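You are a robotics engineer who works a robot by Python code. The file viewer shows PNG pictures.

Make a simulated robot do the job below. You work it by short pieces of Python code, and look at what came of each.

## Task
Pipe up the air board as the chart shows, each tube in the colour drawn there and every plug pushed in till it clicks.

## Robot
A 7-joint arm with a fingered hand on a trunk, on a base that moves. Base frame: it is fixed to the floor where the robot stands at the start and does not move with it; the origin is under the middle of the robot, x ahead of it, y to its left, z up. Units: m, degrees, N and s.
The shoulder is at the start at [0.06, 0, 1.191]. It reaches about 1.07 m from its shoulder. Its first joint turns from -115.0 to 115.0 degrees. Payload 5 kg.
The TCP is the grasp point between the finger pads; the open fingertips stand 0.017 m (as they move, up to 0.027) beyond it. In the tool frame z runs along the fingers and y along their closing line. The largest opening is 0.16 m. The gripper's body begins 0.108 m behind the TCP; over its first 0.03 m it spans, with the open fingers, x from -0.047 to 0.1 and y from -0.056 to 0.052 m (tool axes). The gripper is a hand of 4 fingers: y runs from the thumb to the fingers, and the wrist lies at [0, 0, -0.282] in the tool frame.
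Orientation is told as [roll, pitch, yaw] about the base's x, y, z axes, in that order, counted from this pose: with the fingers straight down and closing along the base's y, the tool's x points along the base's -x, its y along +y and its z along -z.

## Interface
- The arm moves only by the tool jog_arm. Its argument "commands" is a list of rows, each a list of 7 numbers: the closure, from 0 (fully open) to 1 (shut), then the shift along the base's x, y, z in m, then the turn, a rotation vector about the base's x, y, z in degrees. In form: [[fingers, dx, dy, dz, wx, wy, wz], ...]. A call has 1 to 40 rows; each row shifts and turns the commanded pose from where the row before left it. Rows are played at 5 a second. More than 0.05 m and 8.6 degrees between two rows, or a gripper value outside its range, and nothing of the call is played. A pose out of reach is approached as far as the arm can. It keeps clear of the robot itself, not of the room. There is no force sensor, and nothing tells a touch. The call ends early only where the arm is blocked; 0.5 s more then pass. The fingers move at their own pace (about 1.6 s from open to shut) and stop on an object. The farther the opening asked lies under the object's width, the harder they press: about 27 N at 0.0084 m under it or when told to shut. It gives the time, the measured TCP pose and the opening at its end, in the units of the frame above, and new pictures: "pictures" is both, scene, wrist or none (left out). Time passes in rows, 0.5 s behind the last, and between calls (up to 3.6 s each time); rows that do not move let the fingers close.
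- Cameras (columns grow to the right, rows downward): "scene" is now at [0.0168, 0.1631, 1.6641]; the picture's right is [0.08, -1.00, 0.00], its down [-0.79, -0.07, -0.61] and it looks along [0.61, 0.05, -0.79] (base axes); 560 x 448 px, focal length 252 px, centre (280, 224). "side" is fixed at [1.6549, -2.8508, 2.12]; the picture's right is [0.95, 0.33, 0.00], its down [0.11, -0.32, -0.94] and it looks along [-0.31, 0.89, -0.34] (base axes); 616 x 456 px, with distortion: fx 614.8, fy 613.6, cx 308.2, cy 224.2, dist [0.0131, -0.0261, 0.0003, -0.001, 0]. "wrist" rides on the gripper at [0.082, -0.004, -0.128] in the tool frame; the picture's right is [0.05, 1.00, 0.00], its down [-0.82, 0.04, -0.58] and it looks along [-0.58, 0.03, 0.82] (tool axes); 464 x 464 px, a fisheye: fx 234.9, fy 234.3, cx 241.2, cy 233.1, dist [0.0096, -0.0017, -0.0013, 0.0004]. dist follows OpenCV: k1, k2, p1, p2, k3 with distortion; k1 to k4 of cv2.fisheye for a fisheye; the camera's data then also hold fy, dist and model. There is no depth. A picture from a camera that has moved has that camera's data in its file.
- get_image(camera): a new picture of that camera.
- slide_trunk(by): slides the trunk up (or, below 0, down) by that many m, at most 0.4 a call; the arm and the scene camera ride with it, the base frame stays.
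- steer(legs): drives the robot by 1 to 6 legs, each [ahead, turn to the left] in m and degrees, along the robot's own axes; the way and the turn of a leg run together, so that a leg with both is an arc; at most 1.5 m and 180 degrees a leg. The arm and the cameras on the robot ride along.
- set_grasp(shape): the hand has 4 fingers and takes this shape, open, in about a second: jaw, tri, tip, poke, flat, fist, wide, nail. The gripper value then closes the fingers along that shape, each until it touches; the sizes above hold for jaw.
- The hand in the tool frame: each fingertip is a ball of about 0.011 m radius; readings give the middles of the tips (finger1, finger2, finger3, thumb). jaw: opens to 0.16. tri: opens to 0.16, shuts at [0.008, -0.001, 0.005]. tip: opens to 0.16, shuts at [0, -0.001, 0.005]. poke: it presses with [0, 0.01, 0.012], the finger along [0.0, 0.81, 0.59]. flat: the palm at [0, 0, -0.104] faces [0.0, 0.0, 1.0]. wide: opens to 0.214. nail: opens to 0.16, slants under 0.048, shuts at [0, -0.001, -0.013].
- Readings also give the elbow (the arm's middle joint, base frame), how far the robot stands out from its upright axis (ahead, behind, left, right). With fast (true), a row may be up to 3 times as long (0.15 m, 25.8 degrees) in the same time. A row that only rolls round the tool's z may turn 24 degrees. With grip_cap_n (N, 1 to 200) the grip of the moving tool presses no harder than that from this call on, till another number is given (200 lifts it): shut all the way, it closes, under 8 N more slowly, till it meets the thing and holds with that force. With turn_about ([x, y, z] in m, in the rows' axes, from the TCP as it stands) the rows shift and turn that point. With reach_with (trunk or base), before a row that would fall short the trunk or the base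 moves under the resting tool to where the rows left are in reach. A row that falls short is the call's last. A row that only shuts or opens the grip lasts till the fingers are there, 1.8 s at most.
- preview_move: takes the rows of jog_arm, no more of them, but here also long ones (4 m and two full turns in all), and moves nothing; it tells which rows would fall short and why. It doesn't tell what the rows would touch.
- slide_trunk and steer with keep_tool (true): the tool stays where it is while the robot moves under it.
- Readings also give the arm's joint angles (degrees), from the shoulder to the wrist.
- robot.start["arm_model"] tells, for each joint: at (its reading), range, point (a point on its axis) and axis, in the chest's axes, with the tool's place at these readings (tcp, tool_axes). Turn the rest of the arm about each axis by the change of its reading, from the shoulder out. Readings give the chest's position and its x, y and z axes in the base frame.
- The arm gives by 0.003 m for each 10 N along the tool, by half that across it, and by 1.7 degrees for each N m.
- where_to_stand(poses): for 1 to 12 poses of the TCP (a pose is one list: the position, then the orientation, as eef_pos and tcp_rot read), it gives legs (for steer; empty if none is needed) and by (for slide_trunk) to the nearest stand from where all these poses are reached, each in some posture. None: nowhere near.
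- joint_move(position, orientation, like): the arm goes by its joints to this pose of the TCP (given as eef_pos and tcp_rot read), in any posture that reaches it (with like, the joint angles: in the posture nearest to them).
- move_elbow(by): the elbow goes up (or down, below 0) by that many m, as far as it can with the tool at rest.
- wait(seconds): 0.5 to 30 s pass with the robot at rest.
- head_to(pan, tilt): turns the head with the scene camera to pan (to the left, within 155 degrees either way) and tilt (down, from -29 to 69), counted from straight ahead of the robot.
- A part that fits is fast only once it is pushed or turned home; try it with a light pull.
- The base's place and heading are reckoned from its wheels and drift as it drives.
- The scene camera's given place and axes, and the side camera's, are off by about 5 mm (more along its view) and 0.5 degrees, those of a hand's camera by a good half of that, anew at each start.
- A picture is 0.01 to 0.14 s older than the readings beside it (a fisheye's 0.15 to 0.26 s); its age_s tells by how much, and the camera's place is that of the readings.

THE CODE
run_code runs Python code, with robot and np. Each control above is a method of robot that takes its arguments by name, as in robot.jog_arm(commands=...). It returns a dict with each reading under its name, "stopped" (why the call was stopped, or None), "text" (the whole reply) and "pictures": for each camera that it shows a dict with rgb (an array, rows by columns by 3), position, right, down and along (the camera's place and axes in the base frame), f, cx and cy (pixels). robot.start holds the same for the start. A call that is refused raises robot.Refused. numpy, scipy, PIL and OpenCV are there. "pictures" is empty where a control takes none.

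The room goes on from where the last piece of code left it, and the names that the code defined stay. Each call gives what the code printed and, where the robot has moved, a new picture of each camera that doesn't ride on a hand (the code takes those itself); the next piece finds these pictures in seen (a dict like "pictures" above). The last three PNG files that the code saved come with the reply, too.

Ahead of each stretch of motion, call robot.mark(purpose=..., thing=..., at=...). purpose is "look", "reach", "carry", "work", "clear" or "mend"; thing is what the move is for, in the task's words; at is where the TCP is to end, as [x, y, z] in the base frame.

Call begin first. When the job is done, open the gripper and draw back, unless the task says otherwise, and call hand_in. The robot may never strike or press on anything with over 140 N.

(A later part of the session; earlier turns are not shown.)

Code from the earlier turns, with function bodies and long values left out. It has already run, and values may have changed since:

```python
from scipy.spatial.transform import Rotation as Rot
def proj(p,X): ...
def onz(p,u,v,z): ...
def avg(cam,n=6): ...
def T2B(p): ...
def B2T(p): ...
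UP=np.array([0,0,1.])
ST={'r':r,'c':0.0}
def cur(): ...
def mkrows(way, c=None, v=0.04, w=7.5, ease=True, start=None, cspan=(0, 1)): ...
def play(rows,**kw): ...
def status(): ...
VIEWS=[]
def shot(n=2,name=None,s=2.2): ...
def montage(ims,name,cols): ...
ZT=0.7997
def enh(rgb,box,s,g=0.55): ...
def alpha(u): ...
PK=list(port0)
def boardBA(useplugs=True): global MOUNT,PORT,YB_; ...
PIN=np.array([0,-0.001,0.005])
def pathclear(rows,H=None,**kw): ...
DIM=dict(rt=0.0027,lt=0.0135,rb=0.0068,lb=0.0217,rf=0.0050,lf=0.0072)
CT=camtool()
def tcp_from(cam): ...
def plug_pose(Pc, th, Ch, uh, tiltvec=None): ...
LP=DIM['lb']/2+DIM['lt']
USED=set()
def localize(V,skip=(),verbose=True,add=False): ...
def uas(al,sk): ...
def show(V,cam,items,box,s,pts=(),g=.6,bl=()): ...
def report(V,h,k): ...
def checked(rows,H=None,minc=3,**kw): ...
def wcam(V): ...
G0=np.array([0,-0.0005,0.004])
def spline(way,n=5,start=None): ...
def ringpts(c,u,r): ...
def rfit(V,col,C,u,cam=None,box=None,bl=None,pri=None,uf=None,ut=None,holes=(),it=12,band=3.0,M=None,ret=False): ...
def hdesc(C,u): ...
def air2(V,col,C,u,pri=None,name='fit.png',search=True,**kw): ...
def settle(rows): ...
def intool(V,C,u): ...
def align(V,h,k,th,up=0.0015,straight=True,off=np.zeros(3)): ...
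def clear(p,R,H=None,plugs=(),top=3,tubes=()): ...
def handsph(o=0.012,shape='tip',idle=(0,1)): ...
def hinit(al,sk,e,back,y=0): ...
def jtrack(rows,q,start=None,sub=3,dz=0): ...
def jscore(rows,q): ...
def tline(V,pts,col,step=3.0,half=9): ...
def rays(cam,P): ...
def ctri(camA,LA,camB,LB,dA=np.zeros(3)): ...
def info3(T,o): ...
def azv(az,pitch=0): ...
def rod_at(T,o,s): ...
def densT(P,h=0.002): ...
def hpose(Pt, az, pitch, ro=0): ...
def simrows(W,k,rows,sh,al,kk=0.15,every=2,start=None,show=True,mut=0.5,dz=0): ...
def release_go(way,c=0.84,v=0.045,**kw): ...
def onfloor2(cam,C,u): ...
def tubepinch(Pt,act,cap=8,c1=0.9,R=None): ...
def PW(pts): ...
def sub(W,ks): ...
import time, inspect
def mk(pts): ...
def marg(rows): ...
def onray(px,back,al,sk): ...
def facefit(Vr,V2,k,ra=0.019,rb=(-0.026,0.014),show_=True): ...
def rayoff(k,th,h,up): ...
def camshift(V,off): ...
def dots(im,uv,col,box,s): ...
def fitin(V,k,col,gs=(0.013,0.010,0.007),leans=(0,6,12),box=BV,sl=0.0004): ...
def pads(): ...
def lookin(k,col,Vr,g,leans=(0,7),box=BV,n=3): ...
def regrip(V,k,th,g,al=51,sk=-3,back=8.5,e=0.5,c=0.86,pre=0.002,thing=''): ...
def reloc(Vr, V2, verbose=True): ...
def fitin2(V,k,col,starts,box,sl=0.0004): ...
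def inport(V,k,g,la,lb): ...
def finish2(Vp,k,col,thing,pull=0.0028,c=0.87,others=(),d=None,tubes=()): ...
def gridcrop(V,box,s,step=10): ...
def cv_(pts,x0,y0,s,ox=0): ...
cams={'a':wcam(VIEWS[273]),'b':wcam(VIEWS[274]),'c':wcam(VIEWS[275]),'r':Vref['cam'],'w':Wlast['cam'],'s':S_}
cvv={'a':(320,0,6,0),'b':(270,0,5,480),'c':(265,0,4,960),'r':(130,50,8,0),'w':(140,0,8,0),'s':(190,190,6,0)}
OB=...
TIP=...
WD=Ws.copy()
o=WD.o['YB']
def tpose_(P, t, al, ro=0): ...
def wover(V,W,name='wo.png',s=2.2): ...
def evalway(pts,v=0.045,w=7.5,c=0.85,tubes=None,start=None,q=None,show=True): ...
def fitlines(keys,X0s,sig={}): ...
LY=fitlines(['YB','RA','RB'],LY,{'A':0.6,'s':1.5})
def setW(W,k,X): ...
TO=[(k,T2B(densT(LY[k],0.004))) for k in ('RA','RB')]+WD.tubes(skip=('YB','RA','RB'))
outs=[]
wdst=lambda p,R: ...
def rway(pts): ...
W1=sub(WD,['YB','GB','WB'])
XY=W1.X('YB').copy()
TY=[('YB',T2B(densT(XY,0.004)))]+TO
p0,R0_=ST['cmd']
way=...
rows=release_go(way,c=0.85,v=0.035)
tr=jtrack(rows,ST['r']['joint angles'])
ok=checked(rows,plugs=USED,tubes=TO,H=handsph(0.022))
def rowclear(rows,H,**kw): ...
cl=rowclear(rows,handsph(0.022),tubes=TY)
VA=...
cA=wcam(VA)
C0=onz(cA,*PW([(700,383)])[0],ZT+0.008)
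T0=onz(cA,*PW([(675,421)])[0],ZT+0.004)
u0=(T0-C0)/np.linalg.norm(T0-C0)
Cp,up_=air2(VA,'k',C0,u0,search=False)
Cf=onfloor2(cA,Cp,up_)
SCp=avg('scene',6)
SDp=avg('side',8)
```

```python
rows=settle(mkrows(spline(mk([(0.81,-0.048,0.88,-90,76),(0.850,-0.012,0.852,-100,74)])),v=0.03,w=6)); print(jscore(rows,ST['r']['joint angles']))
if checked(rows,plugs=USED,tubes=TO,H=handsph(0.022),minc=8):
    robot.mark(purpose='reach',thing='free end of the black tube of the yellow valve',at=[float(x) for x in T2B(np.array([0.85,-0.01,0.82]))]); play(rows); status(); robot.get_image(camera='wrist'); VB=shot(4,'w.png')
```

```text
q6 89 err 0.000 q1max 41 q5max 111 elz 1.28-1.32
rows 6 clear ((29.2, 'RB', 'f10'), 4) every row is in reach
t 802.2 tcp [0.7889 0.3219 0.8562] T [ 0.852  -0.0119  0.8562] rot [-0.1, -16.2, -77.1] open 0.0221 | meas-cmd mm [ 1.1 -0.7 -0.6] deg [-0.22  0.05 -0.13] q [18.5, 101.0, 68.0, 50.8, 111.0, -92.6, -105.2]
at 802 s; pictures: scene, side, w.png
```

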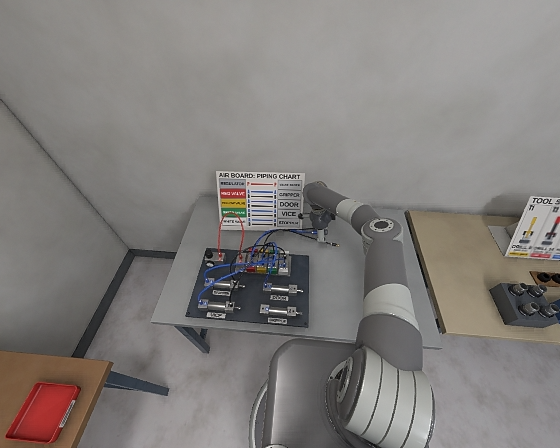

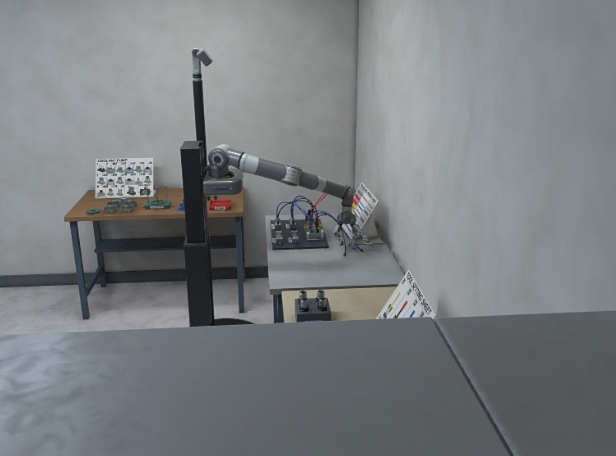

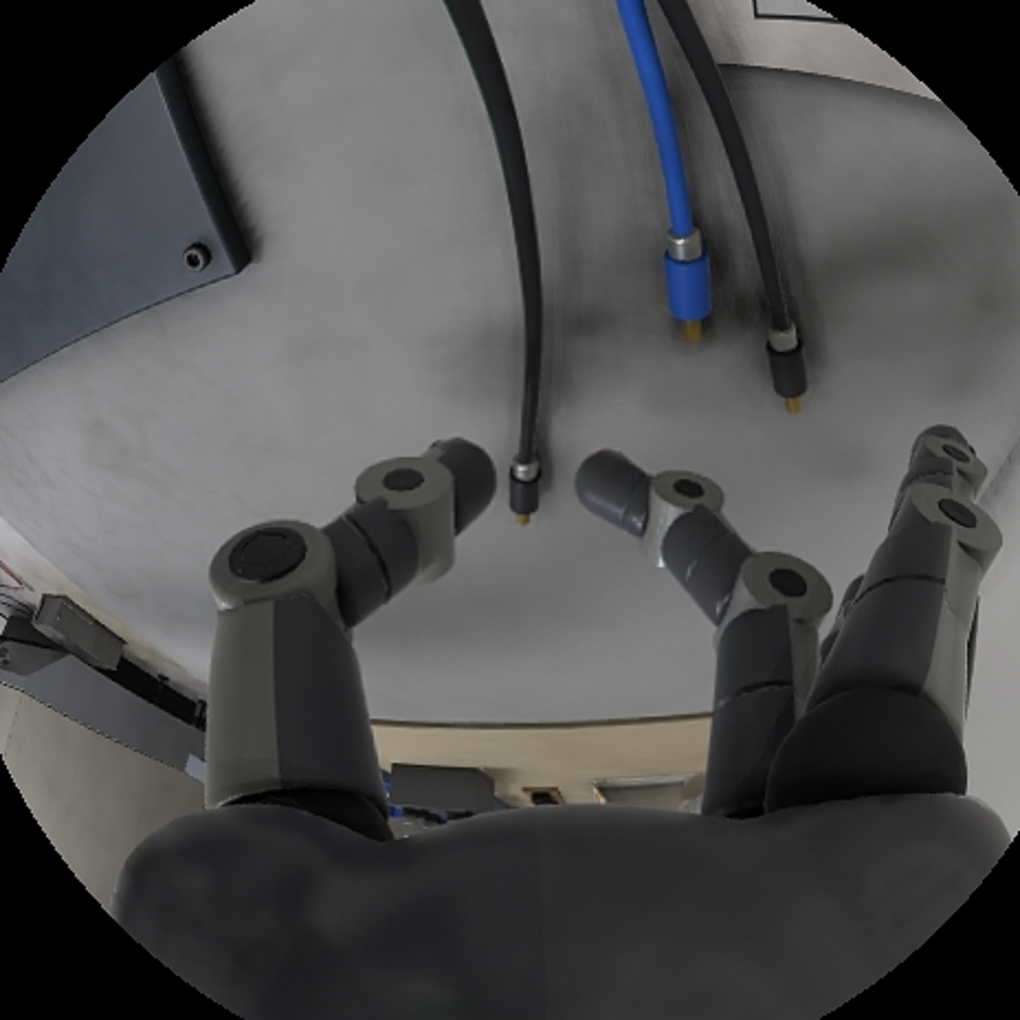

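```python
cB=wcam(VB)
def tri3(VB,VA,pB,pA,col,fB,fA,half=8):
    cB,cA=wcam(VB),wcam(VA); LB,wB=tline(VB,PW(pB),col,half=half); LA,wA=tline(VA,PW(pA),col,half=6); X=B2T(ctri(cB,LB,cA,LA)[:,:3]); err=ctri(cB,LB,cA,LA)[:,3]
    rB,rA=rays(cB,np.array(PW([fB])))[0],rays(cA,np.array(PW([fA])))[0]; t=np.linalg.lstsq(np.stack([rB,-rA],1),cA['position']-cB['position'],rcond=None)[0]; F=B2T(cB['position']+rB*t[0]); print('body centre',np.round(F,4),'miss %.1f'%(np.linalg.norm(cB['position']+rB*t[0]-cA['position']-rA*t[1])*1e3))
    for x,e in list(zip(X,err))[::-3]:
        if e<0.5: print('  behind ferrule %.0f'%(np.linalg.norm(x-F)*1e3-18.5),np.round(x,4),'h %.1f'%((x[2]-ZT)*1e3))
    return X[err<0.5],F
XYB,FY=tri3(VB,VA,[(492,70),(515,160),(528,250),(533,340),(530,420),(527,455)],[(912,88),(870,155),(820,222),(770,285),(727,345)],'k',(524,495),(700,383))
XRA,FRA=tri3(VB,VA,[(632,10),(655,80),(672,150),(681,222)],[(955,122),(940,165),(923,208)],'b',(688,287),(902,252),half=9)
XRB,FRB=tri3(VB,VA,[(680,15),(715,90),(748,180),(770,260),(781,320)],[(978,155),(962,215),(948,265),(936,305)],'k',(788,371),(925,347))
```

```text
body centre [ 0.8418 -0.0645  0.8104] miss 0.9
  behind ferrule 9 [ 0.8461 -0.0372  0.8099] h 10.2
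  behind ferrule 19 [ 0.8483 -0.028   0.8087] h 9.0
  behind ferrule 29 [ 0.8502 -0.0175  0.8098] h 10.1
  behind ferrule 39 [ 0.8521 -0.0081  0.8104] h 10.7
  behind ferrule 48 [0.8537 0.0011 0.8113] h 11.6
  behind ferrule 57 [0.855  0.0102 0.8131] h 13.4
  behind ferrule 66 [0.8562 0.0188 0.8148] h 15.1
  behind ferrule 74 [0.8573 0.0269 0.8166] h 16.9
  behind ferrule 83 [0.8577 0.035  0.8192] h 19.5
  behind ferrule 90 [0.8581 0.0423 0.8212] h 21.5
  behind ferrule 97 [0.8584 0.049  0.8229] h 23.2
  behind ferrule 103 [0.8587 0.0555 0.8245] h 24.8
  behind ferrule 110 [0.8588 0.0617 0.8265] h 26.8
  behind ferrule 116 [0.8588 0.0676 0.8283] h 28.6
  behind ferrule 122 [0.8588 0.0731 0.83  ] h 30.3
  behind ferrule 127 [0.8588 0.0785 0.8318] h 32.1
  behind ferrule 132 [0.8587 0.0837 0.8336] h 33.9
body centre [0.906  0.0274 0.8086] miss 1.4
  behind ferrule 13 [0.9015 0.0587 0.8109] h 11.2
  behind ferrule 20 [0.9002 0.065  0.8122] h 12.5
  behind ferrule 26 [0.899  0.0711 0.8135] h 13.8
  behind ferrule 32 [0.8975 0.077  0.8154] h 15.7
  behind ferrule 38 [0.8964 0.0826 0.8167] h 17.0
  behind ferrule 44 [0.8951 0.088  0.8183] h 18.6
body centre [ 0.9463 -0.0063  0.8101] miss 0.9
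  behind ferrule 8 [0.9385 0.0187 0.8076] h 7.9
  behind ferrule 19 [0.9339 0.0292 0.8092] h 9.5
  behind ferrule 27 [0.9313 0.0366 0.81  ] h 10.3
  behind ferrule 35 [0.9284 0.0437 0.8113] h 11.6
  behind ferrule 42 [0.926  0.0504 0.8121] h 12.4
  behind ferrule 49 [0.9234 0.0568 0.8134] h 13.7
  behind ferrule 56 [0.9208 0.0631 0.8149] h 15.2
  behind ferrule 62 [0.9182 0.069  0.8162] h 16.5
  behind ferrule 68 [0.9157 0.0747 0.8179] h 18.2
  behind ferrule 74 [0.9133 0.0801 0.8193] h 19.6
  behind ferrule 80 [0.9109 0.0853 0.8207] h 21.0
at 802 s; pictures: none, as the robot has not moved
```

```python
idx=[i for i,V_ in enumerate(VIEWS) if V_['tips'][1][2]<-0.006 and np.linalg.norm(V_['tips'][1]-V_['tips'][3])<0.04]
for i in idx:
    V_=VIEWS[i]; print(i,np.round(B2T(V_['eef'][0]),3),'toolz',np.round(B2T(V_['eef'][1][:,2]),2),np.round(V_['tips'][[1,3]]*1e3,1).tolist(),V_['open'])
sel=idx[:6]+idx[-2:]; montage([enh(VIEWS[i]['rgb'],np.array([200,175,290,275]),5,.7) for i in sel],'z.png',4)
```

```text
16 [ 0.464 -0.145  0.8  ] toolz [ 0.   -0.03 -1.  ] [[-0.2, 12.1, -12.1], [0.1, -18.7, -14.2]] 0.0085
17 [ 0.463 -0.144  0.83 ] toolz [ 0.   -0.03 -1.  ] [[-0.2, 12.1, -12.1], [-0.2, -17.5, -13.5]] 0.0083
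18 [ 0.463 -0.144  0.83 ] toolz [ 0.   -0.03 -1.  ] [[0.4, 12.7, -11.5], [-0.2, -17.5, -13.5]] 0.0067
19 [ 0.463 -0.144  0.83 ] toolz [ 0.   -0.03 -1.  ] [[0.4, 12.7, -11.5], [-0.4, -17.7, -14.0]] 0.0059
20 [ 0.457 -0.112  0.811] toolz [-0.38 -0.09 -0.92] [[0.3, 12.3, -11.8], [-0.4, -17.7, -14.0]] 0.0052
21 [ 0.456 -0.11   0.809] toolz [-0.64 -0.08 -0.77] [[-0.6, 11.9, -12.0], [-0.4, -17.7, -14.0]] 0.0053
22 [ 0.455 -0.111  0.819] toolz [-0.64 -0.06 -0.76] [[-0.2, 12.4, -10.9], [0.1, -17.0, -12.8]] 0.0019
23 [ 0.486 -0.081  0.875] toolz [-0.26 -0.01 -0.97] [[-0.2, 12.4, -10.9], [0.1, -17.0, -12.8]] 0.0019
24 [0.588 0.139 0.973] toolz [ 0.37  0.2  -0.91] [[-0.2, 12.4, -10.9], [0.1, -17.0, -12.8]] 0.0021
25 [0.639 0.218 0.974] toolz [ 0.44  0.47 -0.77] [[-0.3, 12.2, -10.1], [0.1, -16.4, -14.9]] 0.0004
26 [0.639 0.218 0.974] toolz [ 0.44  0.47 -0.77] [[-0.3, 12.2, -10.1], [0.1, -16.4, -14.9]] 0.0004
48 [ 0.451 -0.026  0.808] toolz [-0.01 -0.03 -1.  ] [[-0.7, 11.5, -11.2], [0.2, -16.7, -13.2]] 0.0047
49 [ 0.356 -0.032  0.801] toolz [-0.01 -0.02 -1.  ] [[-0.7, 11.5, -11.2], [0.2, -16.7, -13.2]] 0.0046
61 [ 0.847 -0.43   0.816] toolz [ 0.03  0.   -1.  ] [[-0.8, 11.3, -12.8], [-0.6, -18.2, -14.0]] 0.0068
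62 [ 0.357 -0.389  0.802] toolz [ 0.15 -0.23 -0.96] [[0.0, 10.4, -11.3], [-0.6, -18.2, -14.0]] 0.0062
111 [ 0.547 -0.007  0.816] toolz [-0.01 -0.03 -1.  ] [[0.3, 12.2, -12.6], [0.4, -18.2, -13.6]] 0.0076
112 [ 0.355 -0.164  0.801] toolz [ 0.   -0.03 -1.  ] [[0.3, 12.2, -12.6], [0.2, -16.9, -13.3]] 0.0065
137 [ 0.542 -0.225  0.815] toolz [ 0.01 -0.03 -1.  ] [[0.1, 8.1, -13.8], [-0.5, -12.4, -15.4]] 0.0013
138 [ 0.542 -0.225  0.815] toolz [ 0.01 -0.03 -1.  ] [[0.1, 8.1, -13.8], [-0.5, -12.4, -15.4]] 0.0013
140 [ 0.575 -0.21   0.808] toolz [ 0.02 -0.09 -1.  ] [[0.3, 11.3, -12.2], [0.1, -15.0, -14.5]] 0.0035
141 [ 0.373 -0.173  0.802] toolz [-0.   -0.06 -1.  ] [[0.3, 11.3, -12.2], [0.1, -15.0, -14.5]] 0.0036
153 [ 0.355 -0.197  0.8  ] toolz [-0.   -0.03 -1.  ] [[0.1, 11.1, -11.7], [0.5, -17.9, -14.6]] 0.0047
165 [ 0.812 -0.318  0.814] toolz [ 0.04 -0.01 -1.  ] [[0.2, 12.5, -12.0], [0.5, -19.4, -13.8]] 0.0074
166 [ 0.357 -0.201  0.801] toolz [ 0.   -0.03 -1.  ] [[-0.1, 11.1, -11.9], [-0.3, -17.9, -13.6]] 0.0057
179 [ 0.357 -0.367  0.799] toolz [ 0.   -0.03 -1.  ] [[0.0, 10.7, -12.2], [0.5, -17.4, -14.0]] 0.0049
193 [ 0.355 -0.249  0.801] toolz [-0.01 -0.03 -1.  ] [[-0.7, 11.8, -11.4], [0.8, -17.5, -14.9]] 0.0072
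at 802 s; pictures: z.png
```

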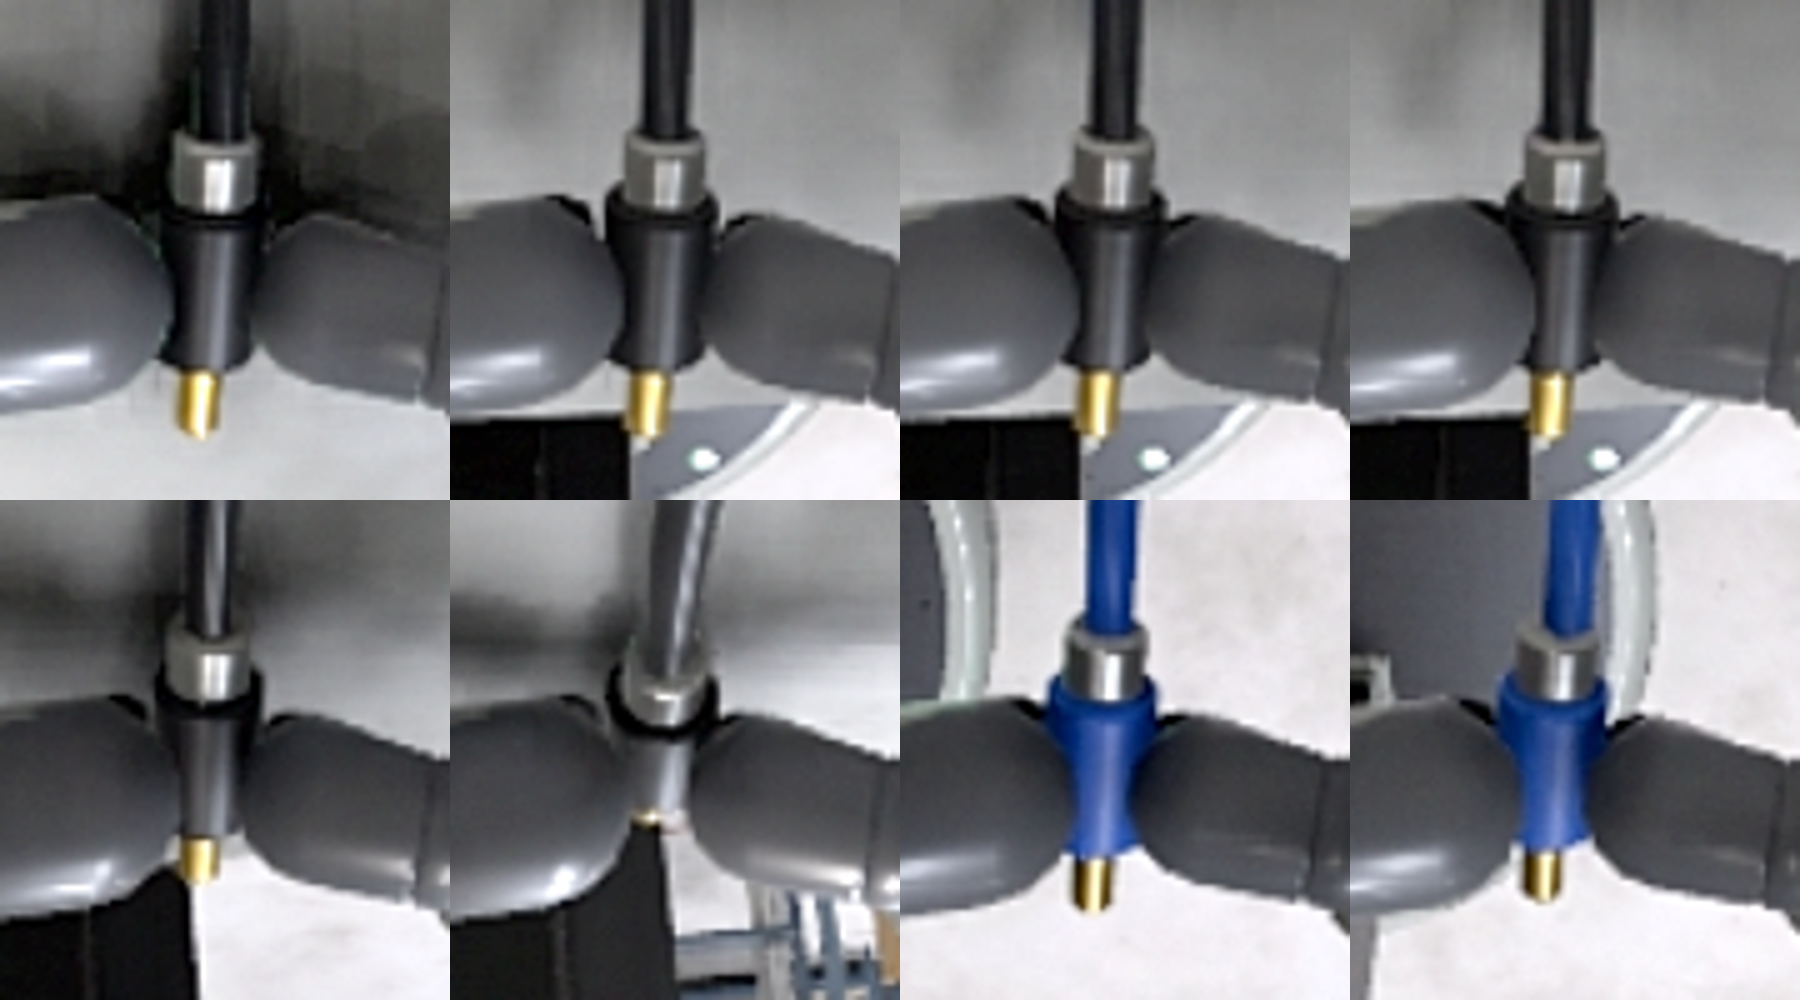

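```python
P=np.array([0.8570,0.0245,0.8176]); R_=hpose(P,-96,84,1.5)[1]; act=tcp_from(cB); p_=T2B(P)-R_@PIN
TO2=[('RA',T2B(np.vstack([densT(np.vstack([XRA,FRA]),0.003)]))),('RB',T2B(densT(np.vstack([XRB,FRB]),0.003)))]
print(clear(p_,R_,handsph(0.004,idle=(0,)),top=3,tubes=TO2),clear(p_,R_,handsph(0.016),top=3,tubes=TO2),wdst(p_,R_))
robot.mark(purpose='reach',thing='black tube of the yellow valve',at=[float(x) for x in p_])
Vt=tubepinch(P,act,R=R_,cap=6)
```

```text
[(1.1, 'table', 'thn'), (17.7, 'RA', 'f20'), (31.6, 'RB', 'f30')] [(0.9, 'table', 'thn'), (2.6, 'RB', 'f30'), (14.0, 'RA', 'f20')] 0.736592120459374
[ 0.0034  0.0362 -0.0338] [(0.9, 'table', 'thn')]
t 804.6 tcp [0.7789 0.3572 0.8239] T [0.8566 0.0245 0.8239] rot [1.2, -5.9, -74.1] open 0.0 | meas-cmd mm [ 2.1 -0.1  0.9] deg [ 0.12  0.1  -0.27] q [21.4, 104.8, 71.9, 52.7, 106.9, -82.8, -113.2]
pad distance 26.2
at 805 s; pictures: scene, side, w.png
```

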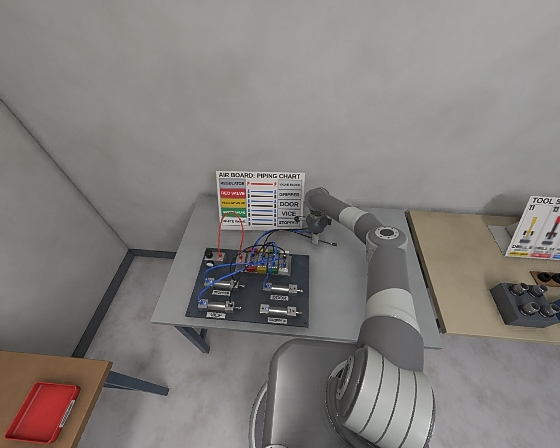

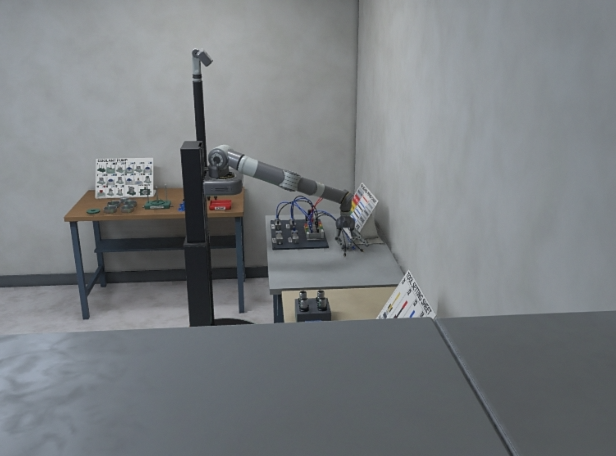

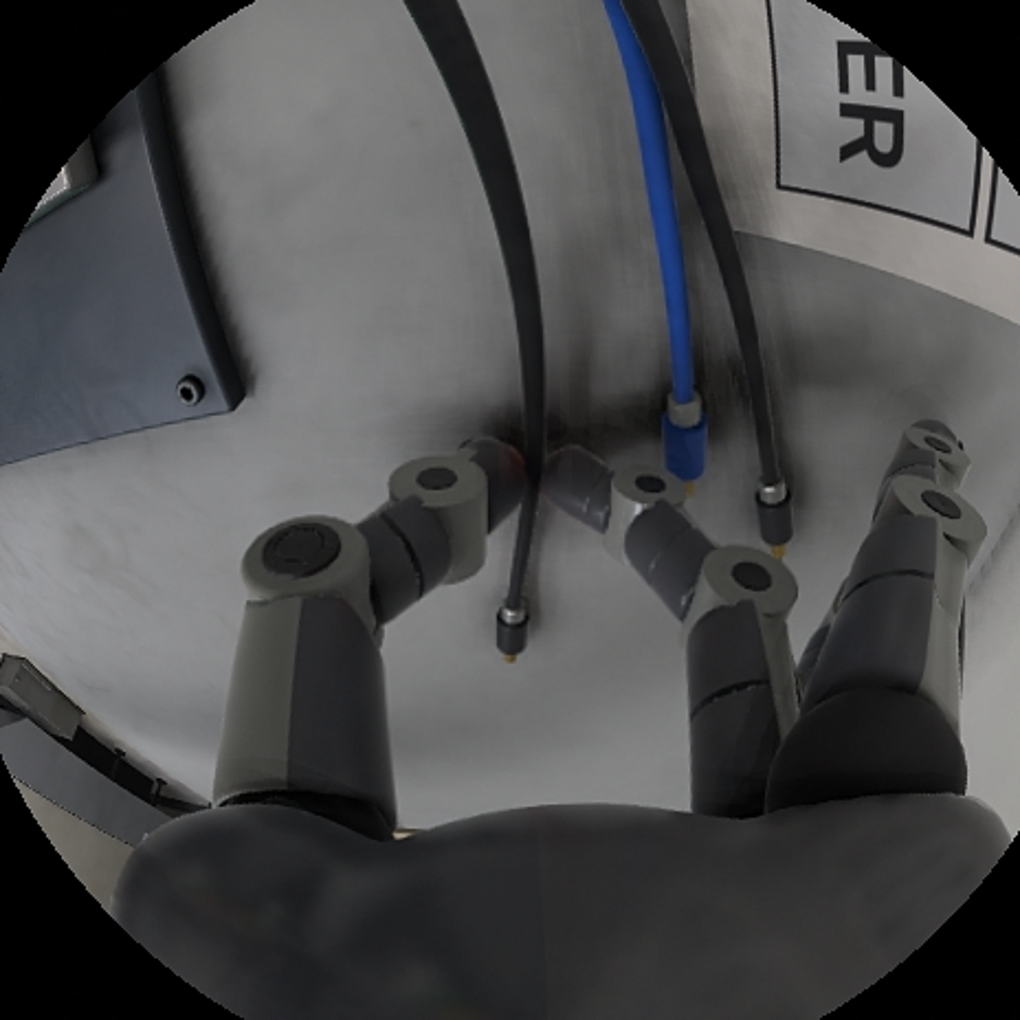

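```python
ct=wcam(Vt); Cp,up_=air2(Vt,'k',Cf,T2B(azv(-100,1)),search=False); Cf2=onfloor2(ct,Cp,up_); print(np.round(B2T(Cf2),4),np.round(B2T(up_),3)); intool(Vt,Cf2,up_); pp,Rp=tcp_from(ct); BK=np.linalg.norm(Cf2-pp-Rp@G0); print('distance %.1f'%(BK*1e3))
hh=hinit(72,0,0,BK*1e3,0)
W1=sub(WD,['YB','GB','WB','YA']); XY=LY['YB'].copy()
OB['YB']={'s':[(262,372),(272,320),(310,265),(365,228),(430,221),(520,240),(640,280),(760,320),(860,350)],'A':[(912,88),(870,155),(820,222),(770,285),(727,345)],'B':[(462,5),(492,70),(515,160),(528,250),(533,340),(530,420),(527,455)]}
TIP['YB']={'A':(675,421),'B':(523,523)}; cams.update(s=SCp,A=cA,B=cB); cvv['s']=(235,205,9,0)
X0=outs[0].X('YB').copy(); X0[:,0]+=np.sin(np.linspace(0,np.pi,23))*0.06; LY.update(fitlines(['YB'],{'YB':X0},{'A':.5,'B':.5,'s':1})); print(np.round(LY['YB'][::2],3).tolist()); setW(W1,'YB',LY['YB']); setW(WD,'YB',LY['YB'])
for TH in (-20,0,15):
    fin=plug_pose(PORT['doB']+UP*(LP+0.022),TH,*hh)
    way=mk([(0.845,0.025,0.87,-100,88,3),(0.78,0.005,0.95,-122,103,5),(0.68,0.02,0.985,-150+TH*.3,128,5),(0.60,0.085,0.985,-174+TH*.8,153,2)])+[fin]
    rows=settle(mkrows(spline(way),v=0.032,w=6.5)); m,e,q,el=marg(rows); print(TH,len(rows),np.round(m),round(e,4),np.round(q),np.round(el,2),np.round(B2T(fin[0]),3))
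```

```text
air2: T [ 0.8413 -0.0673  0.805 ] head 284.8 pitch 0.4 cost 458 n 562 dist 0.2328
[ 0.8415 -0.0651  0.8066] [-0.142 -0.99  -0.007]
in tool: alpha 83.8 skew -1.3 | e 10.6 back 91.0 y -3.0
distance 91.9
YB 150.9 max change 75.4 mm
[[0.709, 0.267, 0.886], [0.726, 0.251, 0.925], [0.752, 0.219, 0.943], [0.777, 0.183, 0.934], [0.802, 0.161, 0.903], [0.824, 0.156, 0.868], [0.849, 0.13, 0.83], [0.859, 0.087, 0.818], [0.858, 0.041, 0.817], [0.853, -0.0, 0.811], [0.846, -0.046, 0.807], [0.838, -0.089, 0.805]]
-20 23 [30.  4. 73.  3. 55. 38. 62.] 0.0001 [  80.  151.   30.  130.  -15. -126.   33.] [ 0.22 -0.17  1.02] [0.569 0.118 0.987]
0 21 [16. 18. 73.  2. 55. 75. 62.] 0.0001 [ 96. 137.  20. 139. -29. -89.  13.] [ 0.16 -0.25  1.06] [0.569 0.117 0.987]
15 20 [ 0. 26. 73.  3. 55. 81. 62.] 0.0001 [112. 129.  19. 142. -33. -53.  -8.] [ 0.08 -0.28  1.1 ] [0.569 0.116 0.987]
at 805 s; pictures: fit.png
```

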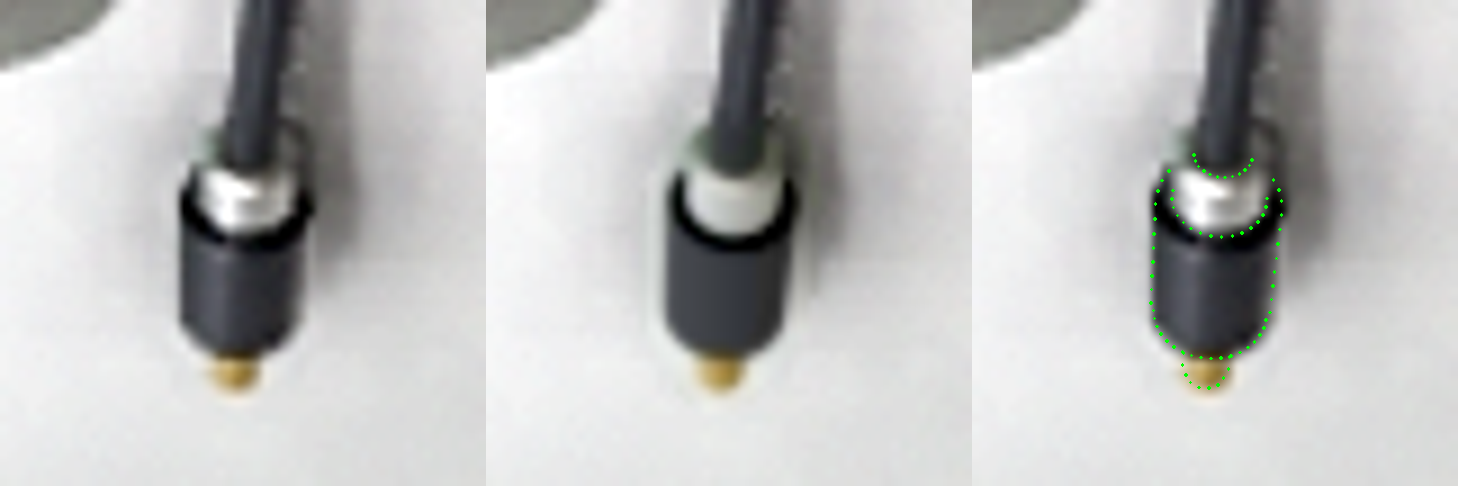

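```python
t0=time.time(); res=[]; rng_=np.random.default_rng(1)
def build(v,TH,al=72,up=0.022):
    h_=hinit(al,0,0,BK*1e3,0); fin=plug_pose(PORT['doB']+UP*(LP+up),TH,*h_); return settle(mkrows(spline(mk(v)+[fin]),v=0.032,w=7)),fin
base=np.array([(0.845,0.025,0.87,-102,87,3),(0.785,0.015,0.945,-135,95,8),(0.70,0.045,0.98,-180,115,12),(0.615,0.10,0.985,-205,145,6)])
for TH in (-35,-25,-15):
    for i in range(14):
        v=base.copy()
        if i: v[1:]+=rng_.normal(size=(3,6))*[.02,.015,.005,12,8,6]
        rows_,fin=build(v,TH); m,e,q,el=marg(rows_); res.append((min(m[[0,1,2,4,5,6]].min(),m[3]*2),e,v,q,m,len(rows_),el,TH))
res.sort(key=lambda r:-r[0]+r[1]*1e4)
for TH in (-35,-25,-15):
    for r in [r for r in res if r[7]==TH][:2]: print(TH,round(r[0]),round(r[1],4),np.round(r[3]).astype(int),np.round(r[4]).astype(int),r[5],np.round(r[6],2)); print(np.round(r[2][1:],3).tolist())
print(time.time()-t0)
```

```text
-35 30 0.0001 [ -28   77   26  122  117 -126  142] [66 52 74 16 47 38 30] 28 [0.51 0.18 1.43]
[[0.795, 0.009, 0.944, -129.898, 97.259, 1.044], [0.717, 0.036, 0.975, -190.806, 111.876, 21.764], [0.591, 0.102, 0.974, -205.019, 152.197, 4.58]]
-35 29 0.0001 [ -27   77   27  122  118 -128  143] [48 52 66 25 46 36 29] 34 [0.51 0.18 1.42]
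[[0.795, 0.017, 0.94, -100.541, 102.042, 1.164], [0.684, 0.046, 0.972, -177.976, 111.327, 19.358], [0.634, 0.059, 0.985, -224.41, 153.877, 7.009]]
-25 27 0.0001 [ -30   76   22  128  109 -126  145] [71 52 75 17 55 38 27] 27 [0.5  0.19 1.43]
[[0.814, 0.015, 0.947, -123.576, 92.594, 16.62], [0.687, 0.033, 0.978, -181.377, 103.789, 11.789], [0.582, 0.121, 0.985, -212.703, 137.733, 3.693]]
-25 27 0.0001 [ -29   77   23  128  109 -128  145] [60 52 75 19 55 36 27] 28 [0.5  0.18 1.42]
[[0.759, 0.008, 0.946, -127.638, 95.598, 3.243], [0.689, 0.058, 0.98, -200.206, 121.749, 14.497], [0.632, 0.095, 0.989, -217.733, 149.56, 3.058]]
-15 23 0.0001 [ -31   77   17  133  100 -129  149] [63 52 75 14 52 35 23] 31 [0.5  0.19 1.42]
[[0.761, 0.032, 0.941, -126.976, 99.7, 9.558], [0.674, 0.036, 0.988, -195.489, 108.347, 11.027], [0.631, 0.104, 0.989, -217.808, 152.558, 9.414]]
-15 22 0.0001 [ -29   78   19  133  101 -132  150] [73 52 75 14 41 32 22] 27 [0.51 0.18 1.42]
[[0.821, 0.017, 0.951, -135.858, 77.739, 10.943], [0.692, 0.023, 0.984, -176.558, 110.797, 17.208], [0.598, 0.11, 0.98, -198.593, 136.194, 14.935]]
13.842216730117798
at 805 s; pictures: none, as the robot has not moved
```

```python
W1=sub(WD,['YB','GB','WB','YA']); W1.T['YB']=outs[0].T['YB'].copy(); P0=B2T(ST['cmd'][0]+ST['cmd'][1]@PIN); shY=0.467-BK
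W1.move('YB',shY,[rod_at(W1.T['YB'],o,shY),(P0,azv(-96,10))],kk=0.3,visc=1.0,it=80); W1.relax(n=10,visc=2,it=80)
TH=-15
for v in ([(0.845,0.025,0.87,-102,86,3),(0.79,0.015,0.945,-135,90,9),(0.695,0.035,0.982,-182,110,13),(0.61,0.098,0.985,-202,141,10)],):
    rows,fin=build(np.array(v),TH); print(len(rows),marg(rows)); Ws=simrows(W1,'YB',rows,shY,73,every=3); print(np.round(Ws.X('YB')[::2],3).tolist())
for th in (-25,-15,-5):
    p1,R1=plug_pose(PORT['doB']+UP*(0.009+DIM['lb']/2),th,*hinit(52,-2,0.5,8)); print(th,clear(p1,R1,handsph(0.022),plugs=USED,top=2,tubes=WD.tubes(skip=('YB',))),clear(p1-UP*0.011,R1,handsph(0.007),plugs=USED,top=3),round(wdst(p1,R1),3))
```

```text
26 (array([70.9774, 51.9401, 75.4835, 13.7892, 53.5483, 28.3951, 21.5172]), np.float64(9.932507294544403e-05), array([ -26.3198,   78.3874,   20.0787,  132.9949,  101.6402, -135.6049,  150.4828]), array([0.515 , 0.1682, 1.4114]))
0 [0.851 0.025 0.834] tip [ 0.843 -0.094  0.803] [24, 103, 72, 57, 107, -83, -109] el 1.27 [(17.2, 'table', 'thn')]
3 [0.827 0.022 0.915] tip [ 0.792 -0.073  0.846] [32, 94, 71, 76, 110, -84, -84] el 1.33 [(52.0, 'own', 'thk1')]
6 [0.796 0.016 0.942] tip [ 0.732 -0.063  0.873] [36, 88, 68, 87, 110, -82, -57] el 1.37 [(48.2, 'own', 'thk1')]
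9 [0.763 0.012 0.959] tip [ 0.68  -0.041  0.885] [39, 82, 65, 97, 108, -78, -31] el 1.41 [(44.0, 'own', 'thk1')]
12 [0.728 0.018 0.974] tip [ 0.64  -0.006  0.892] [41, 76, 63, 110, 100, -74, 0] el 1.44 [(40.9, 'own', 'thk1')]
15 [0.685 0.042 0.983] tip [0.61  0.042 0.886] [36, 71, 59, 123, 88, -78, 42] el 1.47 [(40.8, 'own', 'thk1')]
18 [0.637 0.078 0.985] tip [0.587 0.089 0.873] [18, 70, 50, 130, 87, -99, 89] el 1.48 [(24.3, 'YA', 'palm')]
21 [0.594 0.108 0.985] tip [0.57  0.114 0.864] [-8, 73, 35, 132, 95, -122, 128] el 1.45 [(13.8, 'YA', 'th2')]
24 [0.574 0.118 0.985] tip [0.566 0.113 0.862] [-26, 78, 20, 133, 102, -136, 150] el 1.41 [(21.9, 'YA', 'th2')]
25 [0.574 0.118 0.985] tip [0.566 0.113 0.862] [-26, 78, 20, 133, 102, -136, 150] el 1.41 [(21.9, 'YA', 'th2')]
[[0.709, 0.267, 0.886], [0.709, 0.265, 0.932], [0.706, 0.258, 0.977], [0.696, 0.243, 1.018], [0.676, 0.219, 1.051], [0.648, 0.188, 1.068], [0.616, 0.156, 1.063], [0.589, 0.131, 1.036], [0.575, 0.118, 0.996], [0.571, 0.116, 0.95], [0.568, 0.114, 0.905], [0.566, 0.113, 0.862]]
-25 [(11.4, 'doBh', 'thn'), (16.6, 'dobar', 'thn')] [(0.5, 'doBh', 'thn'), (5.6, 'dobar', 'thn'), (13.8, 'dorod', 'f2n')] 0.441
-15 [(11.2, 'doBh', 'thn'), (15.5, 'dobar', 'thn')] [(0.5, 'doBh', 'thn'), (4.6, 'dobar', 'thn'), (13.8, 'dorod', 'f2n')] 0.417
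-5 [(11.2, 'doBh', 'thn'), (15.2, 'dobar', 'thn')] [(0.5, 'doBh', 'thn'), (4.5, 'dobar', 'thn'), (14.0, 'dorod', 'f2n')] 0.397
at 805 s; pictures: none, as the robot has not moved
```

```python
rows,fin=build(np.array(v),TH,al=72,up=0.026)
if checked(rows,H=handsph(0.004),plugs=USED):
    robot.mark(purpose='carry',thing='black tube from the yellow valve to door B',at=[float(x) for x in fin[0]]); play(rows); status(); print(pads())
    robot.get_image(camera='wrist'); V=shot(4,'w.png'); localize(V); gridcrop(V,(200,230,290,330),10).save('z.png')
```

```text
rows 26 clear ((17.2, 'table', 'thn'), 0) every row is in reach
t 810.4 tcp [0.4798 0.3307 0.9919] T [0.5709 0.1169 0.9919] rot [0.1, 72.0, -171.9] open 0.0 | meas-cmd mm [ 2.  -0.4  1. ] deg [-0.03 -0.    0.  ] q [-25.5, 77.9, 20.4, 133.3, 101.3, -135.8, 150.0]
(np.float64(26.2), [[0.0001, 0.0114, 0.0079], [-0.0004, -0.0146, 0.0048]])
loc {'doB': [-0.0, 0.0]} dv [-0.91 -0.14 -0.34  0.11  0.    0.  ]
at 810 s; pictures: scene, side, w.png, z.png
```

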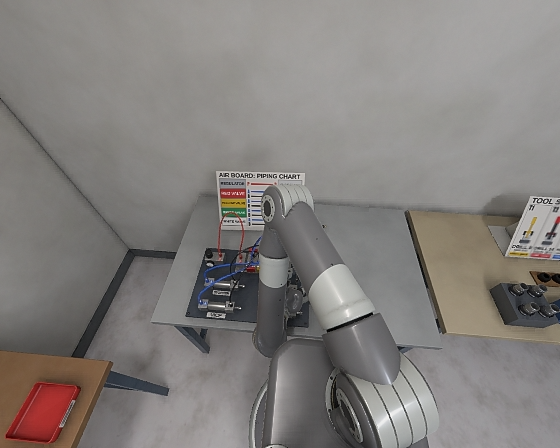

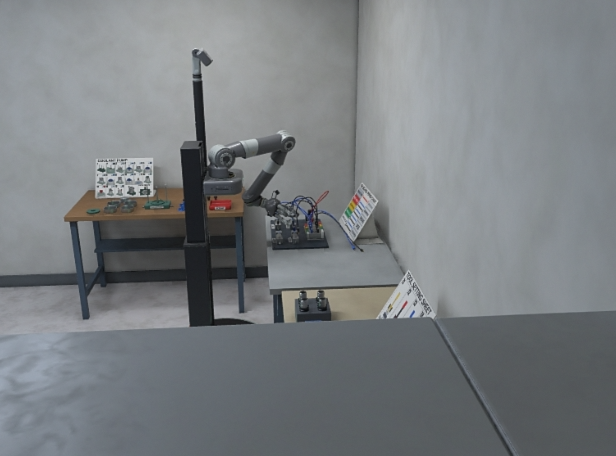

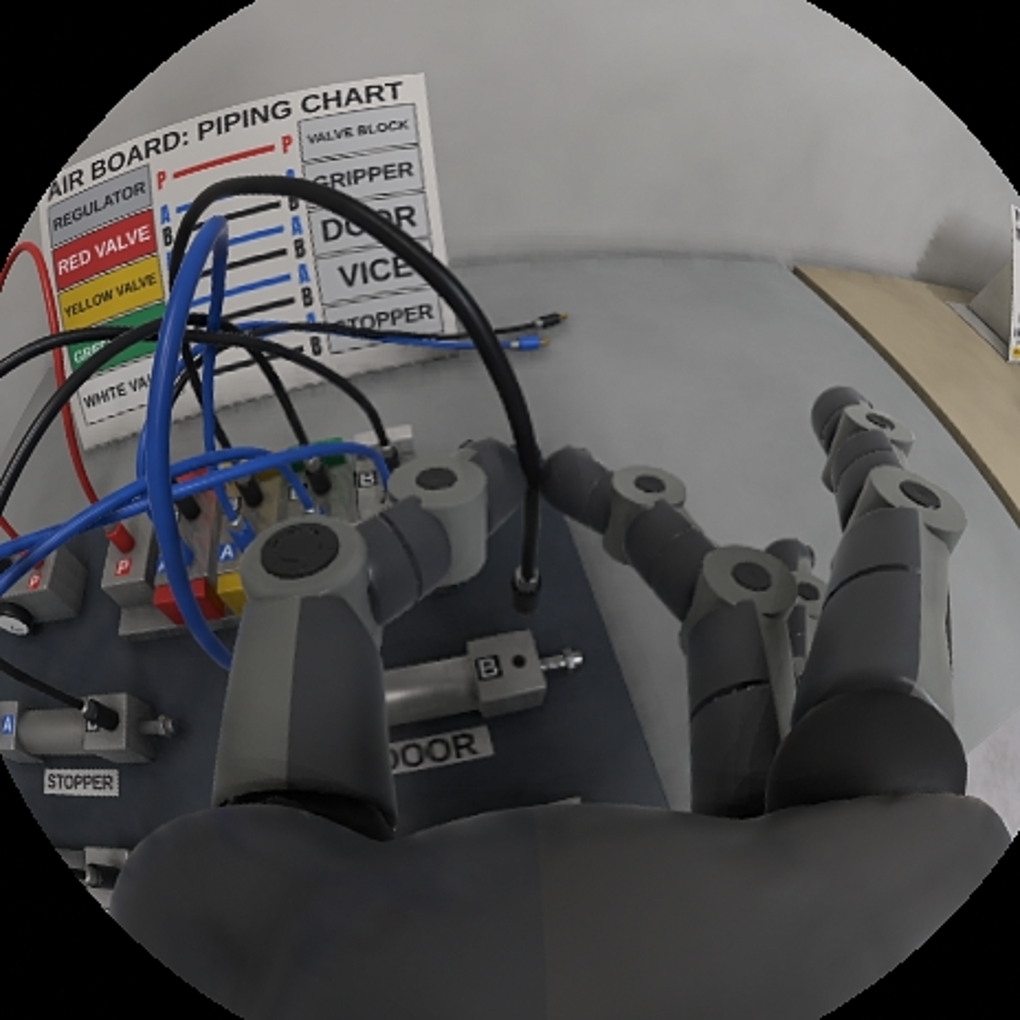

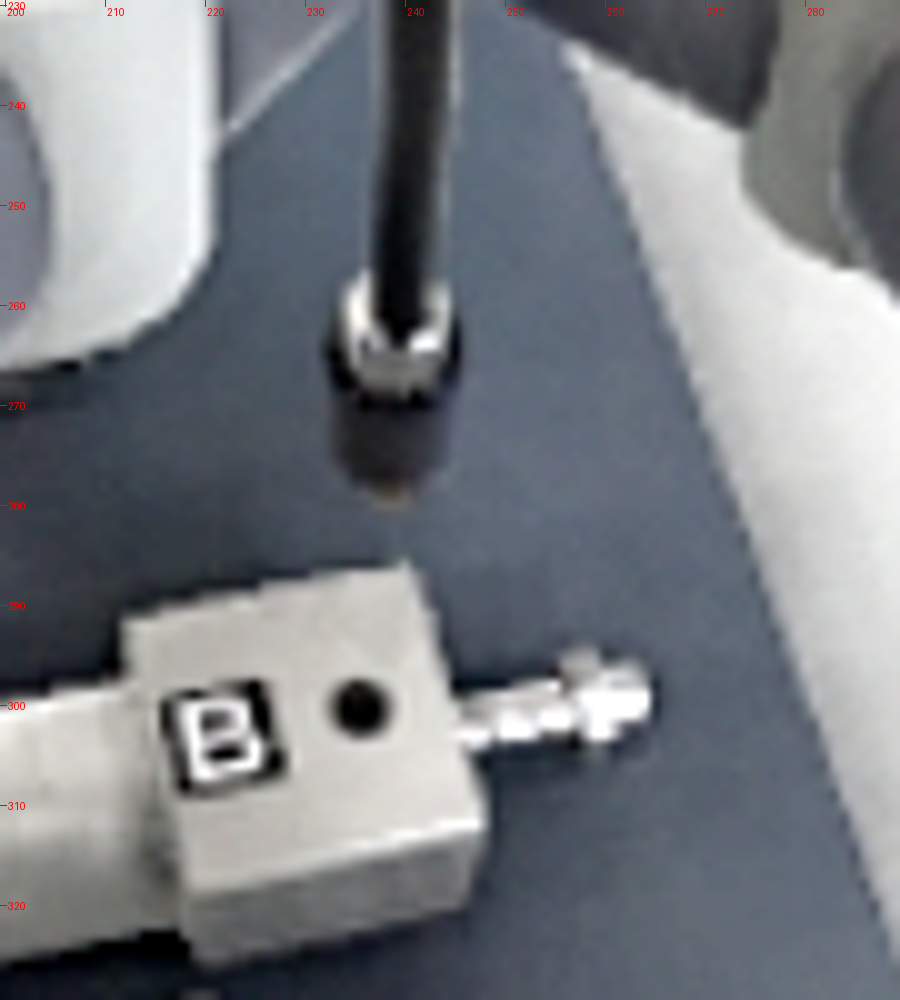

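```python
def heldl(V,col,dist,starts,sd=.0015,se=.008,name='fit.png',half=(20,24,20,20),verbose=True):
    c=proj(CT,starts[0][0]); box=np.array([c[0]-half[0],c[1]-half[1],c[0]+half[2],c[1]+half[3]]).astype(int)
    pri=lambda c,v:[(np.linalg.norm(c-G0)-dist)/sd*2,(c-G0)@np.array([v[2],0,-v[0]])/se]
    holes=[proj(V['cam'],ringpts(PORT[q],UP,.0034)) for q in PK if q not in USED]; bl=[(V['tips'][1],.0112),(V['tips'][3],.0128)]; res=[]
    M=rfit(V,col,*starts[len(starts)//2],box=box,bl=bl,it=0,band=4.0)['M']
    for C,u in starts:
        f=rfit(V,col,C,u,box=box,bl=bl,pri=pri,holes=holes,M=M); f=rfit(V,col,f['C'],f['u'],uf=f['uf'],ut=f['ut'],box=box,bl=bl,pri=pri,holes=holes,M=M); res.append(f)
        if verbose: print('  ',hdesc(f['C'],f['u']),'cost %.0f'%f['cost'],f['n'])
    f=min(res,key=lambda f:f['cost']); V['fit']=f; V['h']=(f['C'],f['u'])
    if name: montage([enh(V['rgb'],box,12,.6),enh(f['img'],box,12,.6),show(V,CT,[V['h']],box,12)],name,3)
    return V['h']
def onsphere(px,dist,al,sk):
    r=rays(CT,np.array([px]))[0]; o_=CT['position']-G0; b=o_@r; t=-b+np.sqrt(b*b-(o_@o_-dist**2)); return CT['position']+r*t,uas(al,sk)
st=[onsphere((238.5,269.5),BK,al,0) for al in (60,64,68)]; [print(hdesc(*s_)) for s_ in st]
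h=heldl(V,'k',BK,st); V['tip'],_=report(V,h,'doB'); Vref=V
```

```text
alpha 60.0 skew 0.0 e -7.8 back 91.6 y -0.2 tip [-104.3   -0.7   55.2]
alpha 64.0 skew 0.0 e -1.4 back 91.9 y -0.2 tip [-105.1   -0.7   53.7]
alpha 68.0 skew 0.0 e 5.0 back 91.8 y -0.2 tip [-105.8   -0.7   52.1]
   alpha 67.0 skew 3.4 e 4.5 back 92.0 y -4.6 tip [-105.5    1.7   53.6] cost 226 480
   alpha 66.7 skew 2.6 e 3.9 back 91.8 y -3.5 tip [-105.1    1.1   53.6] cost 217 480
   alpha 66.9 skew 2.1 e 4.2 back 91.9 y -2.9 tip [-105.2    0.8   53.5] cost 213 480
tip-hole (a,b,z) mm [16.7 -7.  26.5] lean (a,b) deg [ 4.3 -3.3]
at 810 s; pictures: fit.png
```

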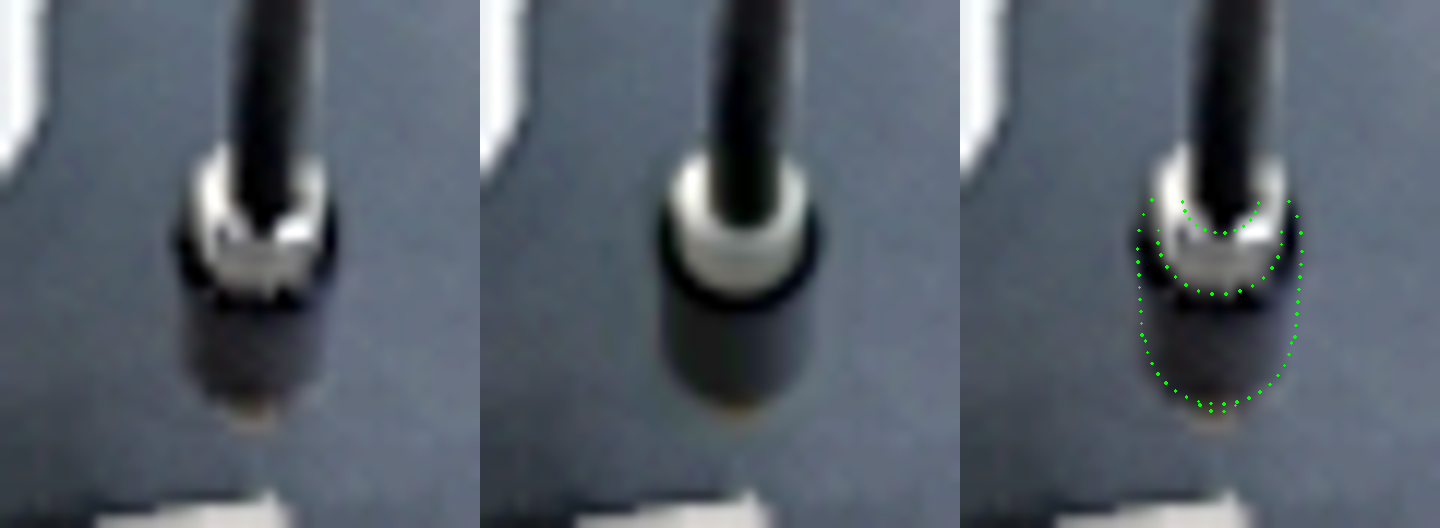

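```python
def tweak(h,da=0,dy=0):
    C,u=h; u2=uas(alpha(u)+da,np.degrees(np.arcsin(u[1]))); return C+[0,dy*1e-3,0],u2
h=tweak(h,1.0,-0.45); ro_=rayoff('doB',TH,h,0.005); print(np.round(B2T(ro_),3))
robot.mark(purpose='carry',thing='black tube from the yellow valve to door B',at=[float(x) for x in plug_pose(PORT['doB']+UP*(LP+0.005),TH,*h)[0]])
align(V,h,'doB',TH,up=0.006,off=ro_*0.006)
def lookl(k,col,dist,init,Vr,n=4):
    robot.get_image(camera='wrist'); V=shot(n,'w.png'); V['h']=init; reloc(Vr,V); camshift(V,facefit(Vr,V,k,show_=False)); h=heldl(V,col,dist,[init,tweak(init,3),tweak(init,-3)]); V['tip'],_=report(V,h,k)
    print(pads(),'vis-cmd',np.round(B2T(tcp_from(V['cam'])[0]-ST['cmd'][0])*1e3,1),'enc-cmd',np.round(B2T(cur()[0]-ST['cmd'][0])*1e3,1))
    box=V['fit']['box']+[6,8,-6,0]; im=dots(show(V,CT,[h],box,18),proj(V['cam'],ringpts(PORT[k],UP,.0034)),(255,0,0),box,18); im=dots(im,proj(CT,ringpts(h[0]+h[1]*LP,h[1],DIM['rt'])),(255,255,0),box,18); montage([enh(V['rgb'],box,18,.6),im],'z.png',2); return V,h
V,h=lookl('doB','k',BK,h,Vref)
```

```text
[-0.385  0.104  0.   ]
t 811.6 tcp [0.4685 0.3275 0.9709] T [0.5592 0.1184 0.9709] rot [-5.8, 67.7, -178.2] open 0.0 | meas-cmd mm [ 2.1  0.1 -0.4] deg [ 0.12  0.21 -0.01] q [-22.8, 79.6, 22.3, 133.6, 97.6, -134.0, 149.4]
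reloc n 22 inliers 16 median 0.18 dv [ 1.09 -0.87 -0.14  0.18 -0.07  0.1 ]
face shift (a,b) mm [ 0.11 -0.1 ] gain 0.92 rms 2.11 n 6011
   alpha 65.4 skew 2.4 e 4.3 back 91.8 y -2.3 tip [-103.8    2.1   56.2] cost 375 543
   alpha 65.3 skew 2.4 e 4.0 back 91.6 y -2.4 tip [-103.7    2.1   56. ] cost 374 543
   alpha 65.4 skew 2.5 e 4.2 back 91.8 y -2.4 tip [-103.8    2.1   56.2] cost 375 543
tip-hole (a,b,z) mm [ 0.4 -1.4  6.2] lean (a,b) deg [ 2.2 -1. ]
(np.float64(26.2), [[0.0001, 0.0114, 0.0079], [-0.0004, -0.0146, 0.0048]]) vis-cmd [ 3.3 -1.7 -0.5] enc-cmd [ 2.  -0.7 -0.4]
at 812 s; pictures: scene, side, w.png, fit.png, z.png
```

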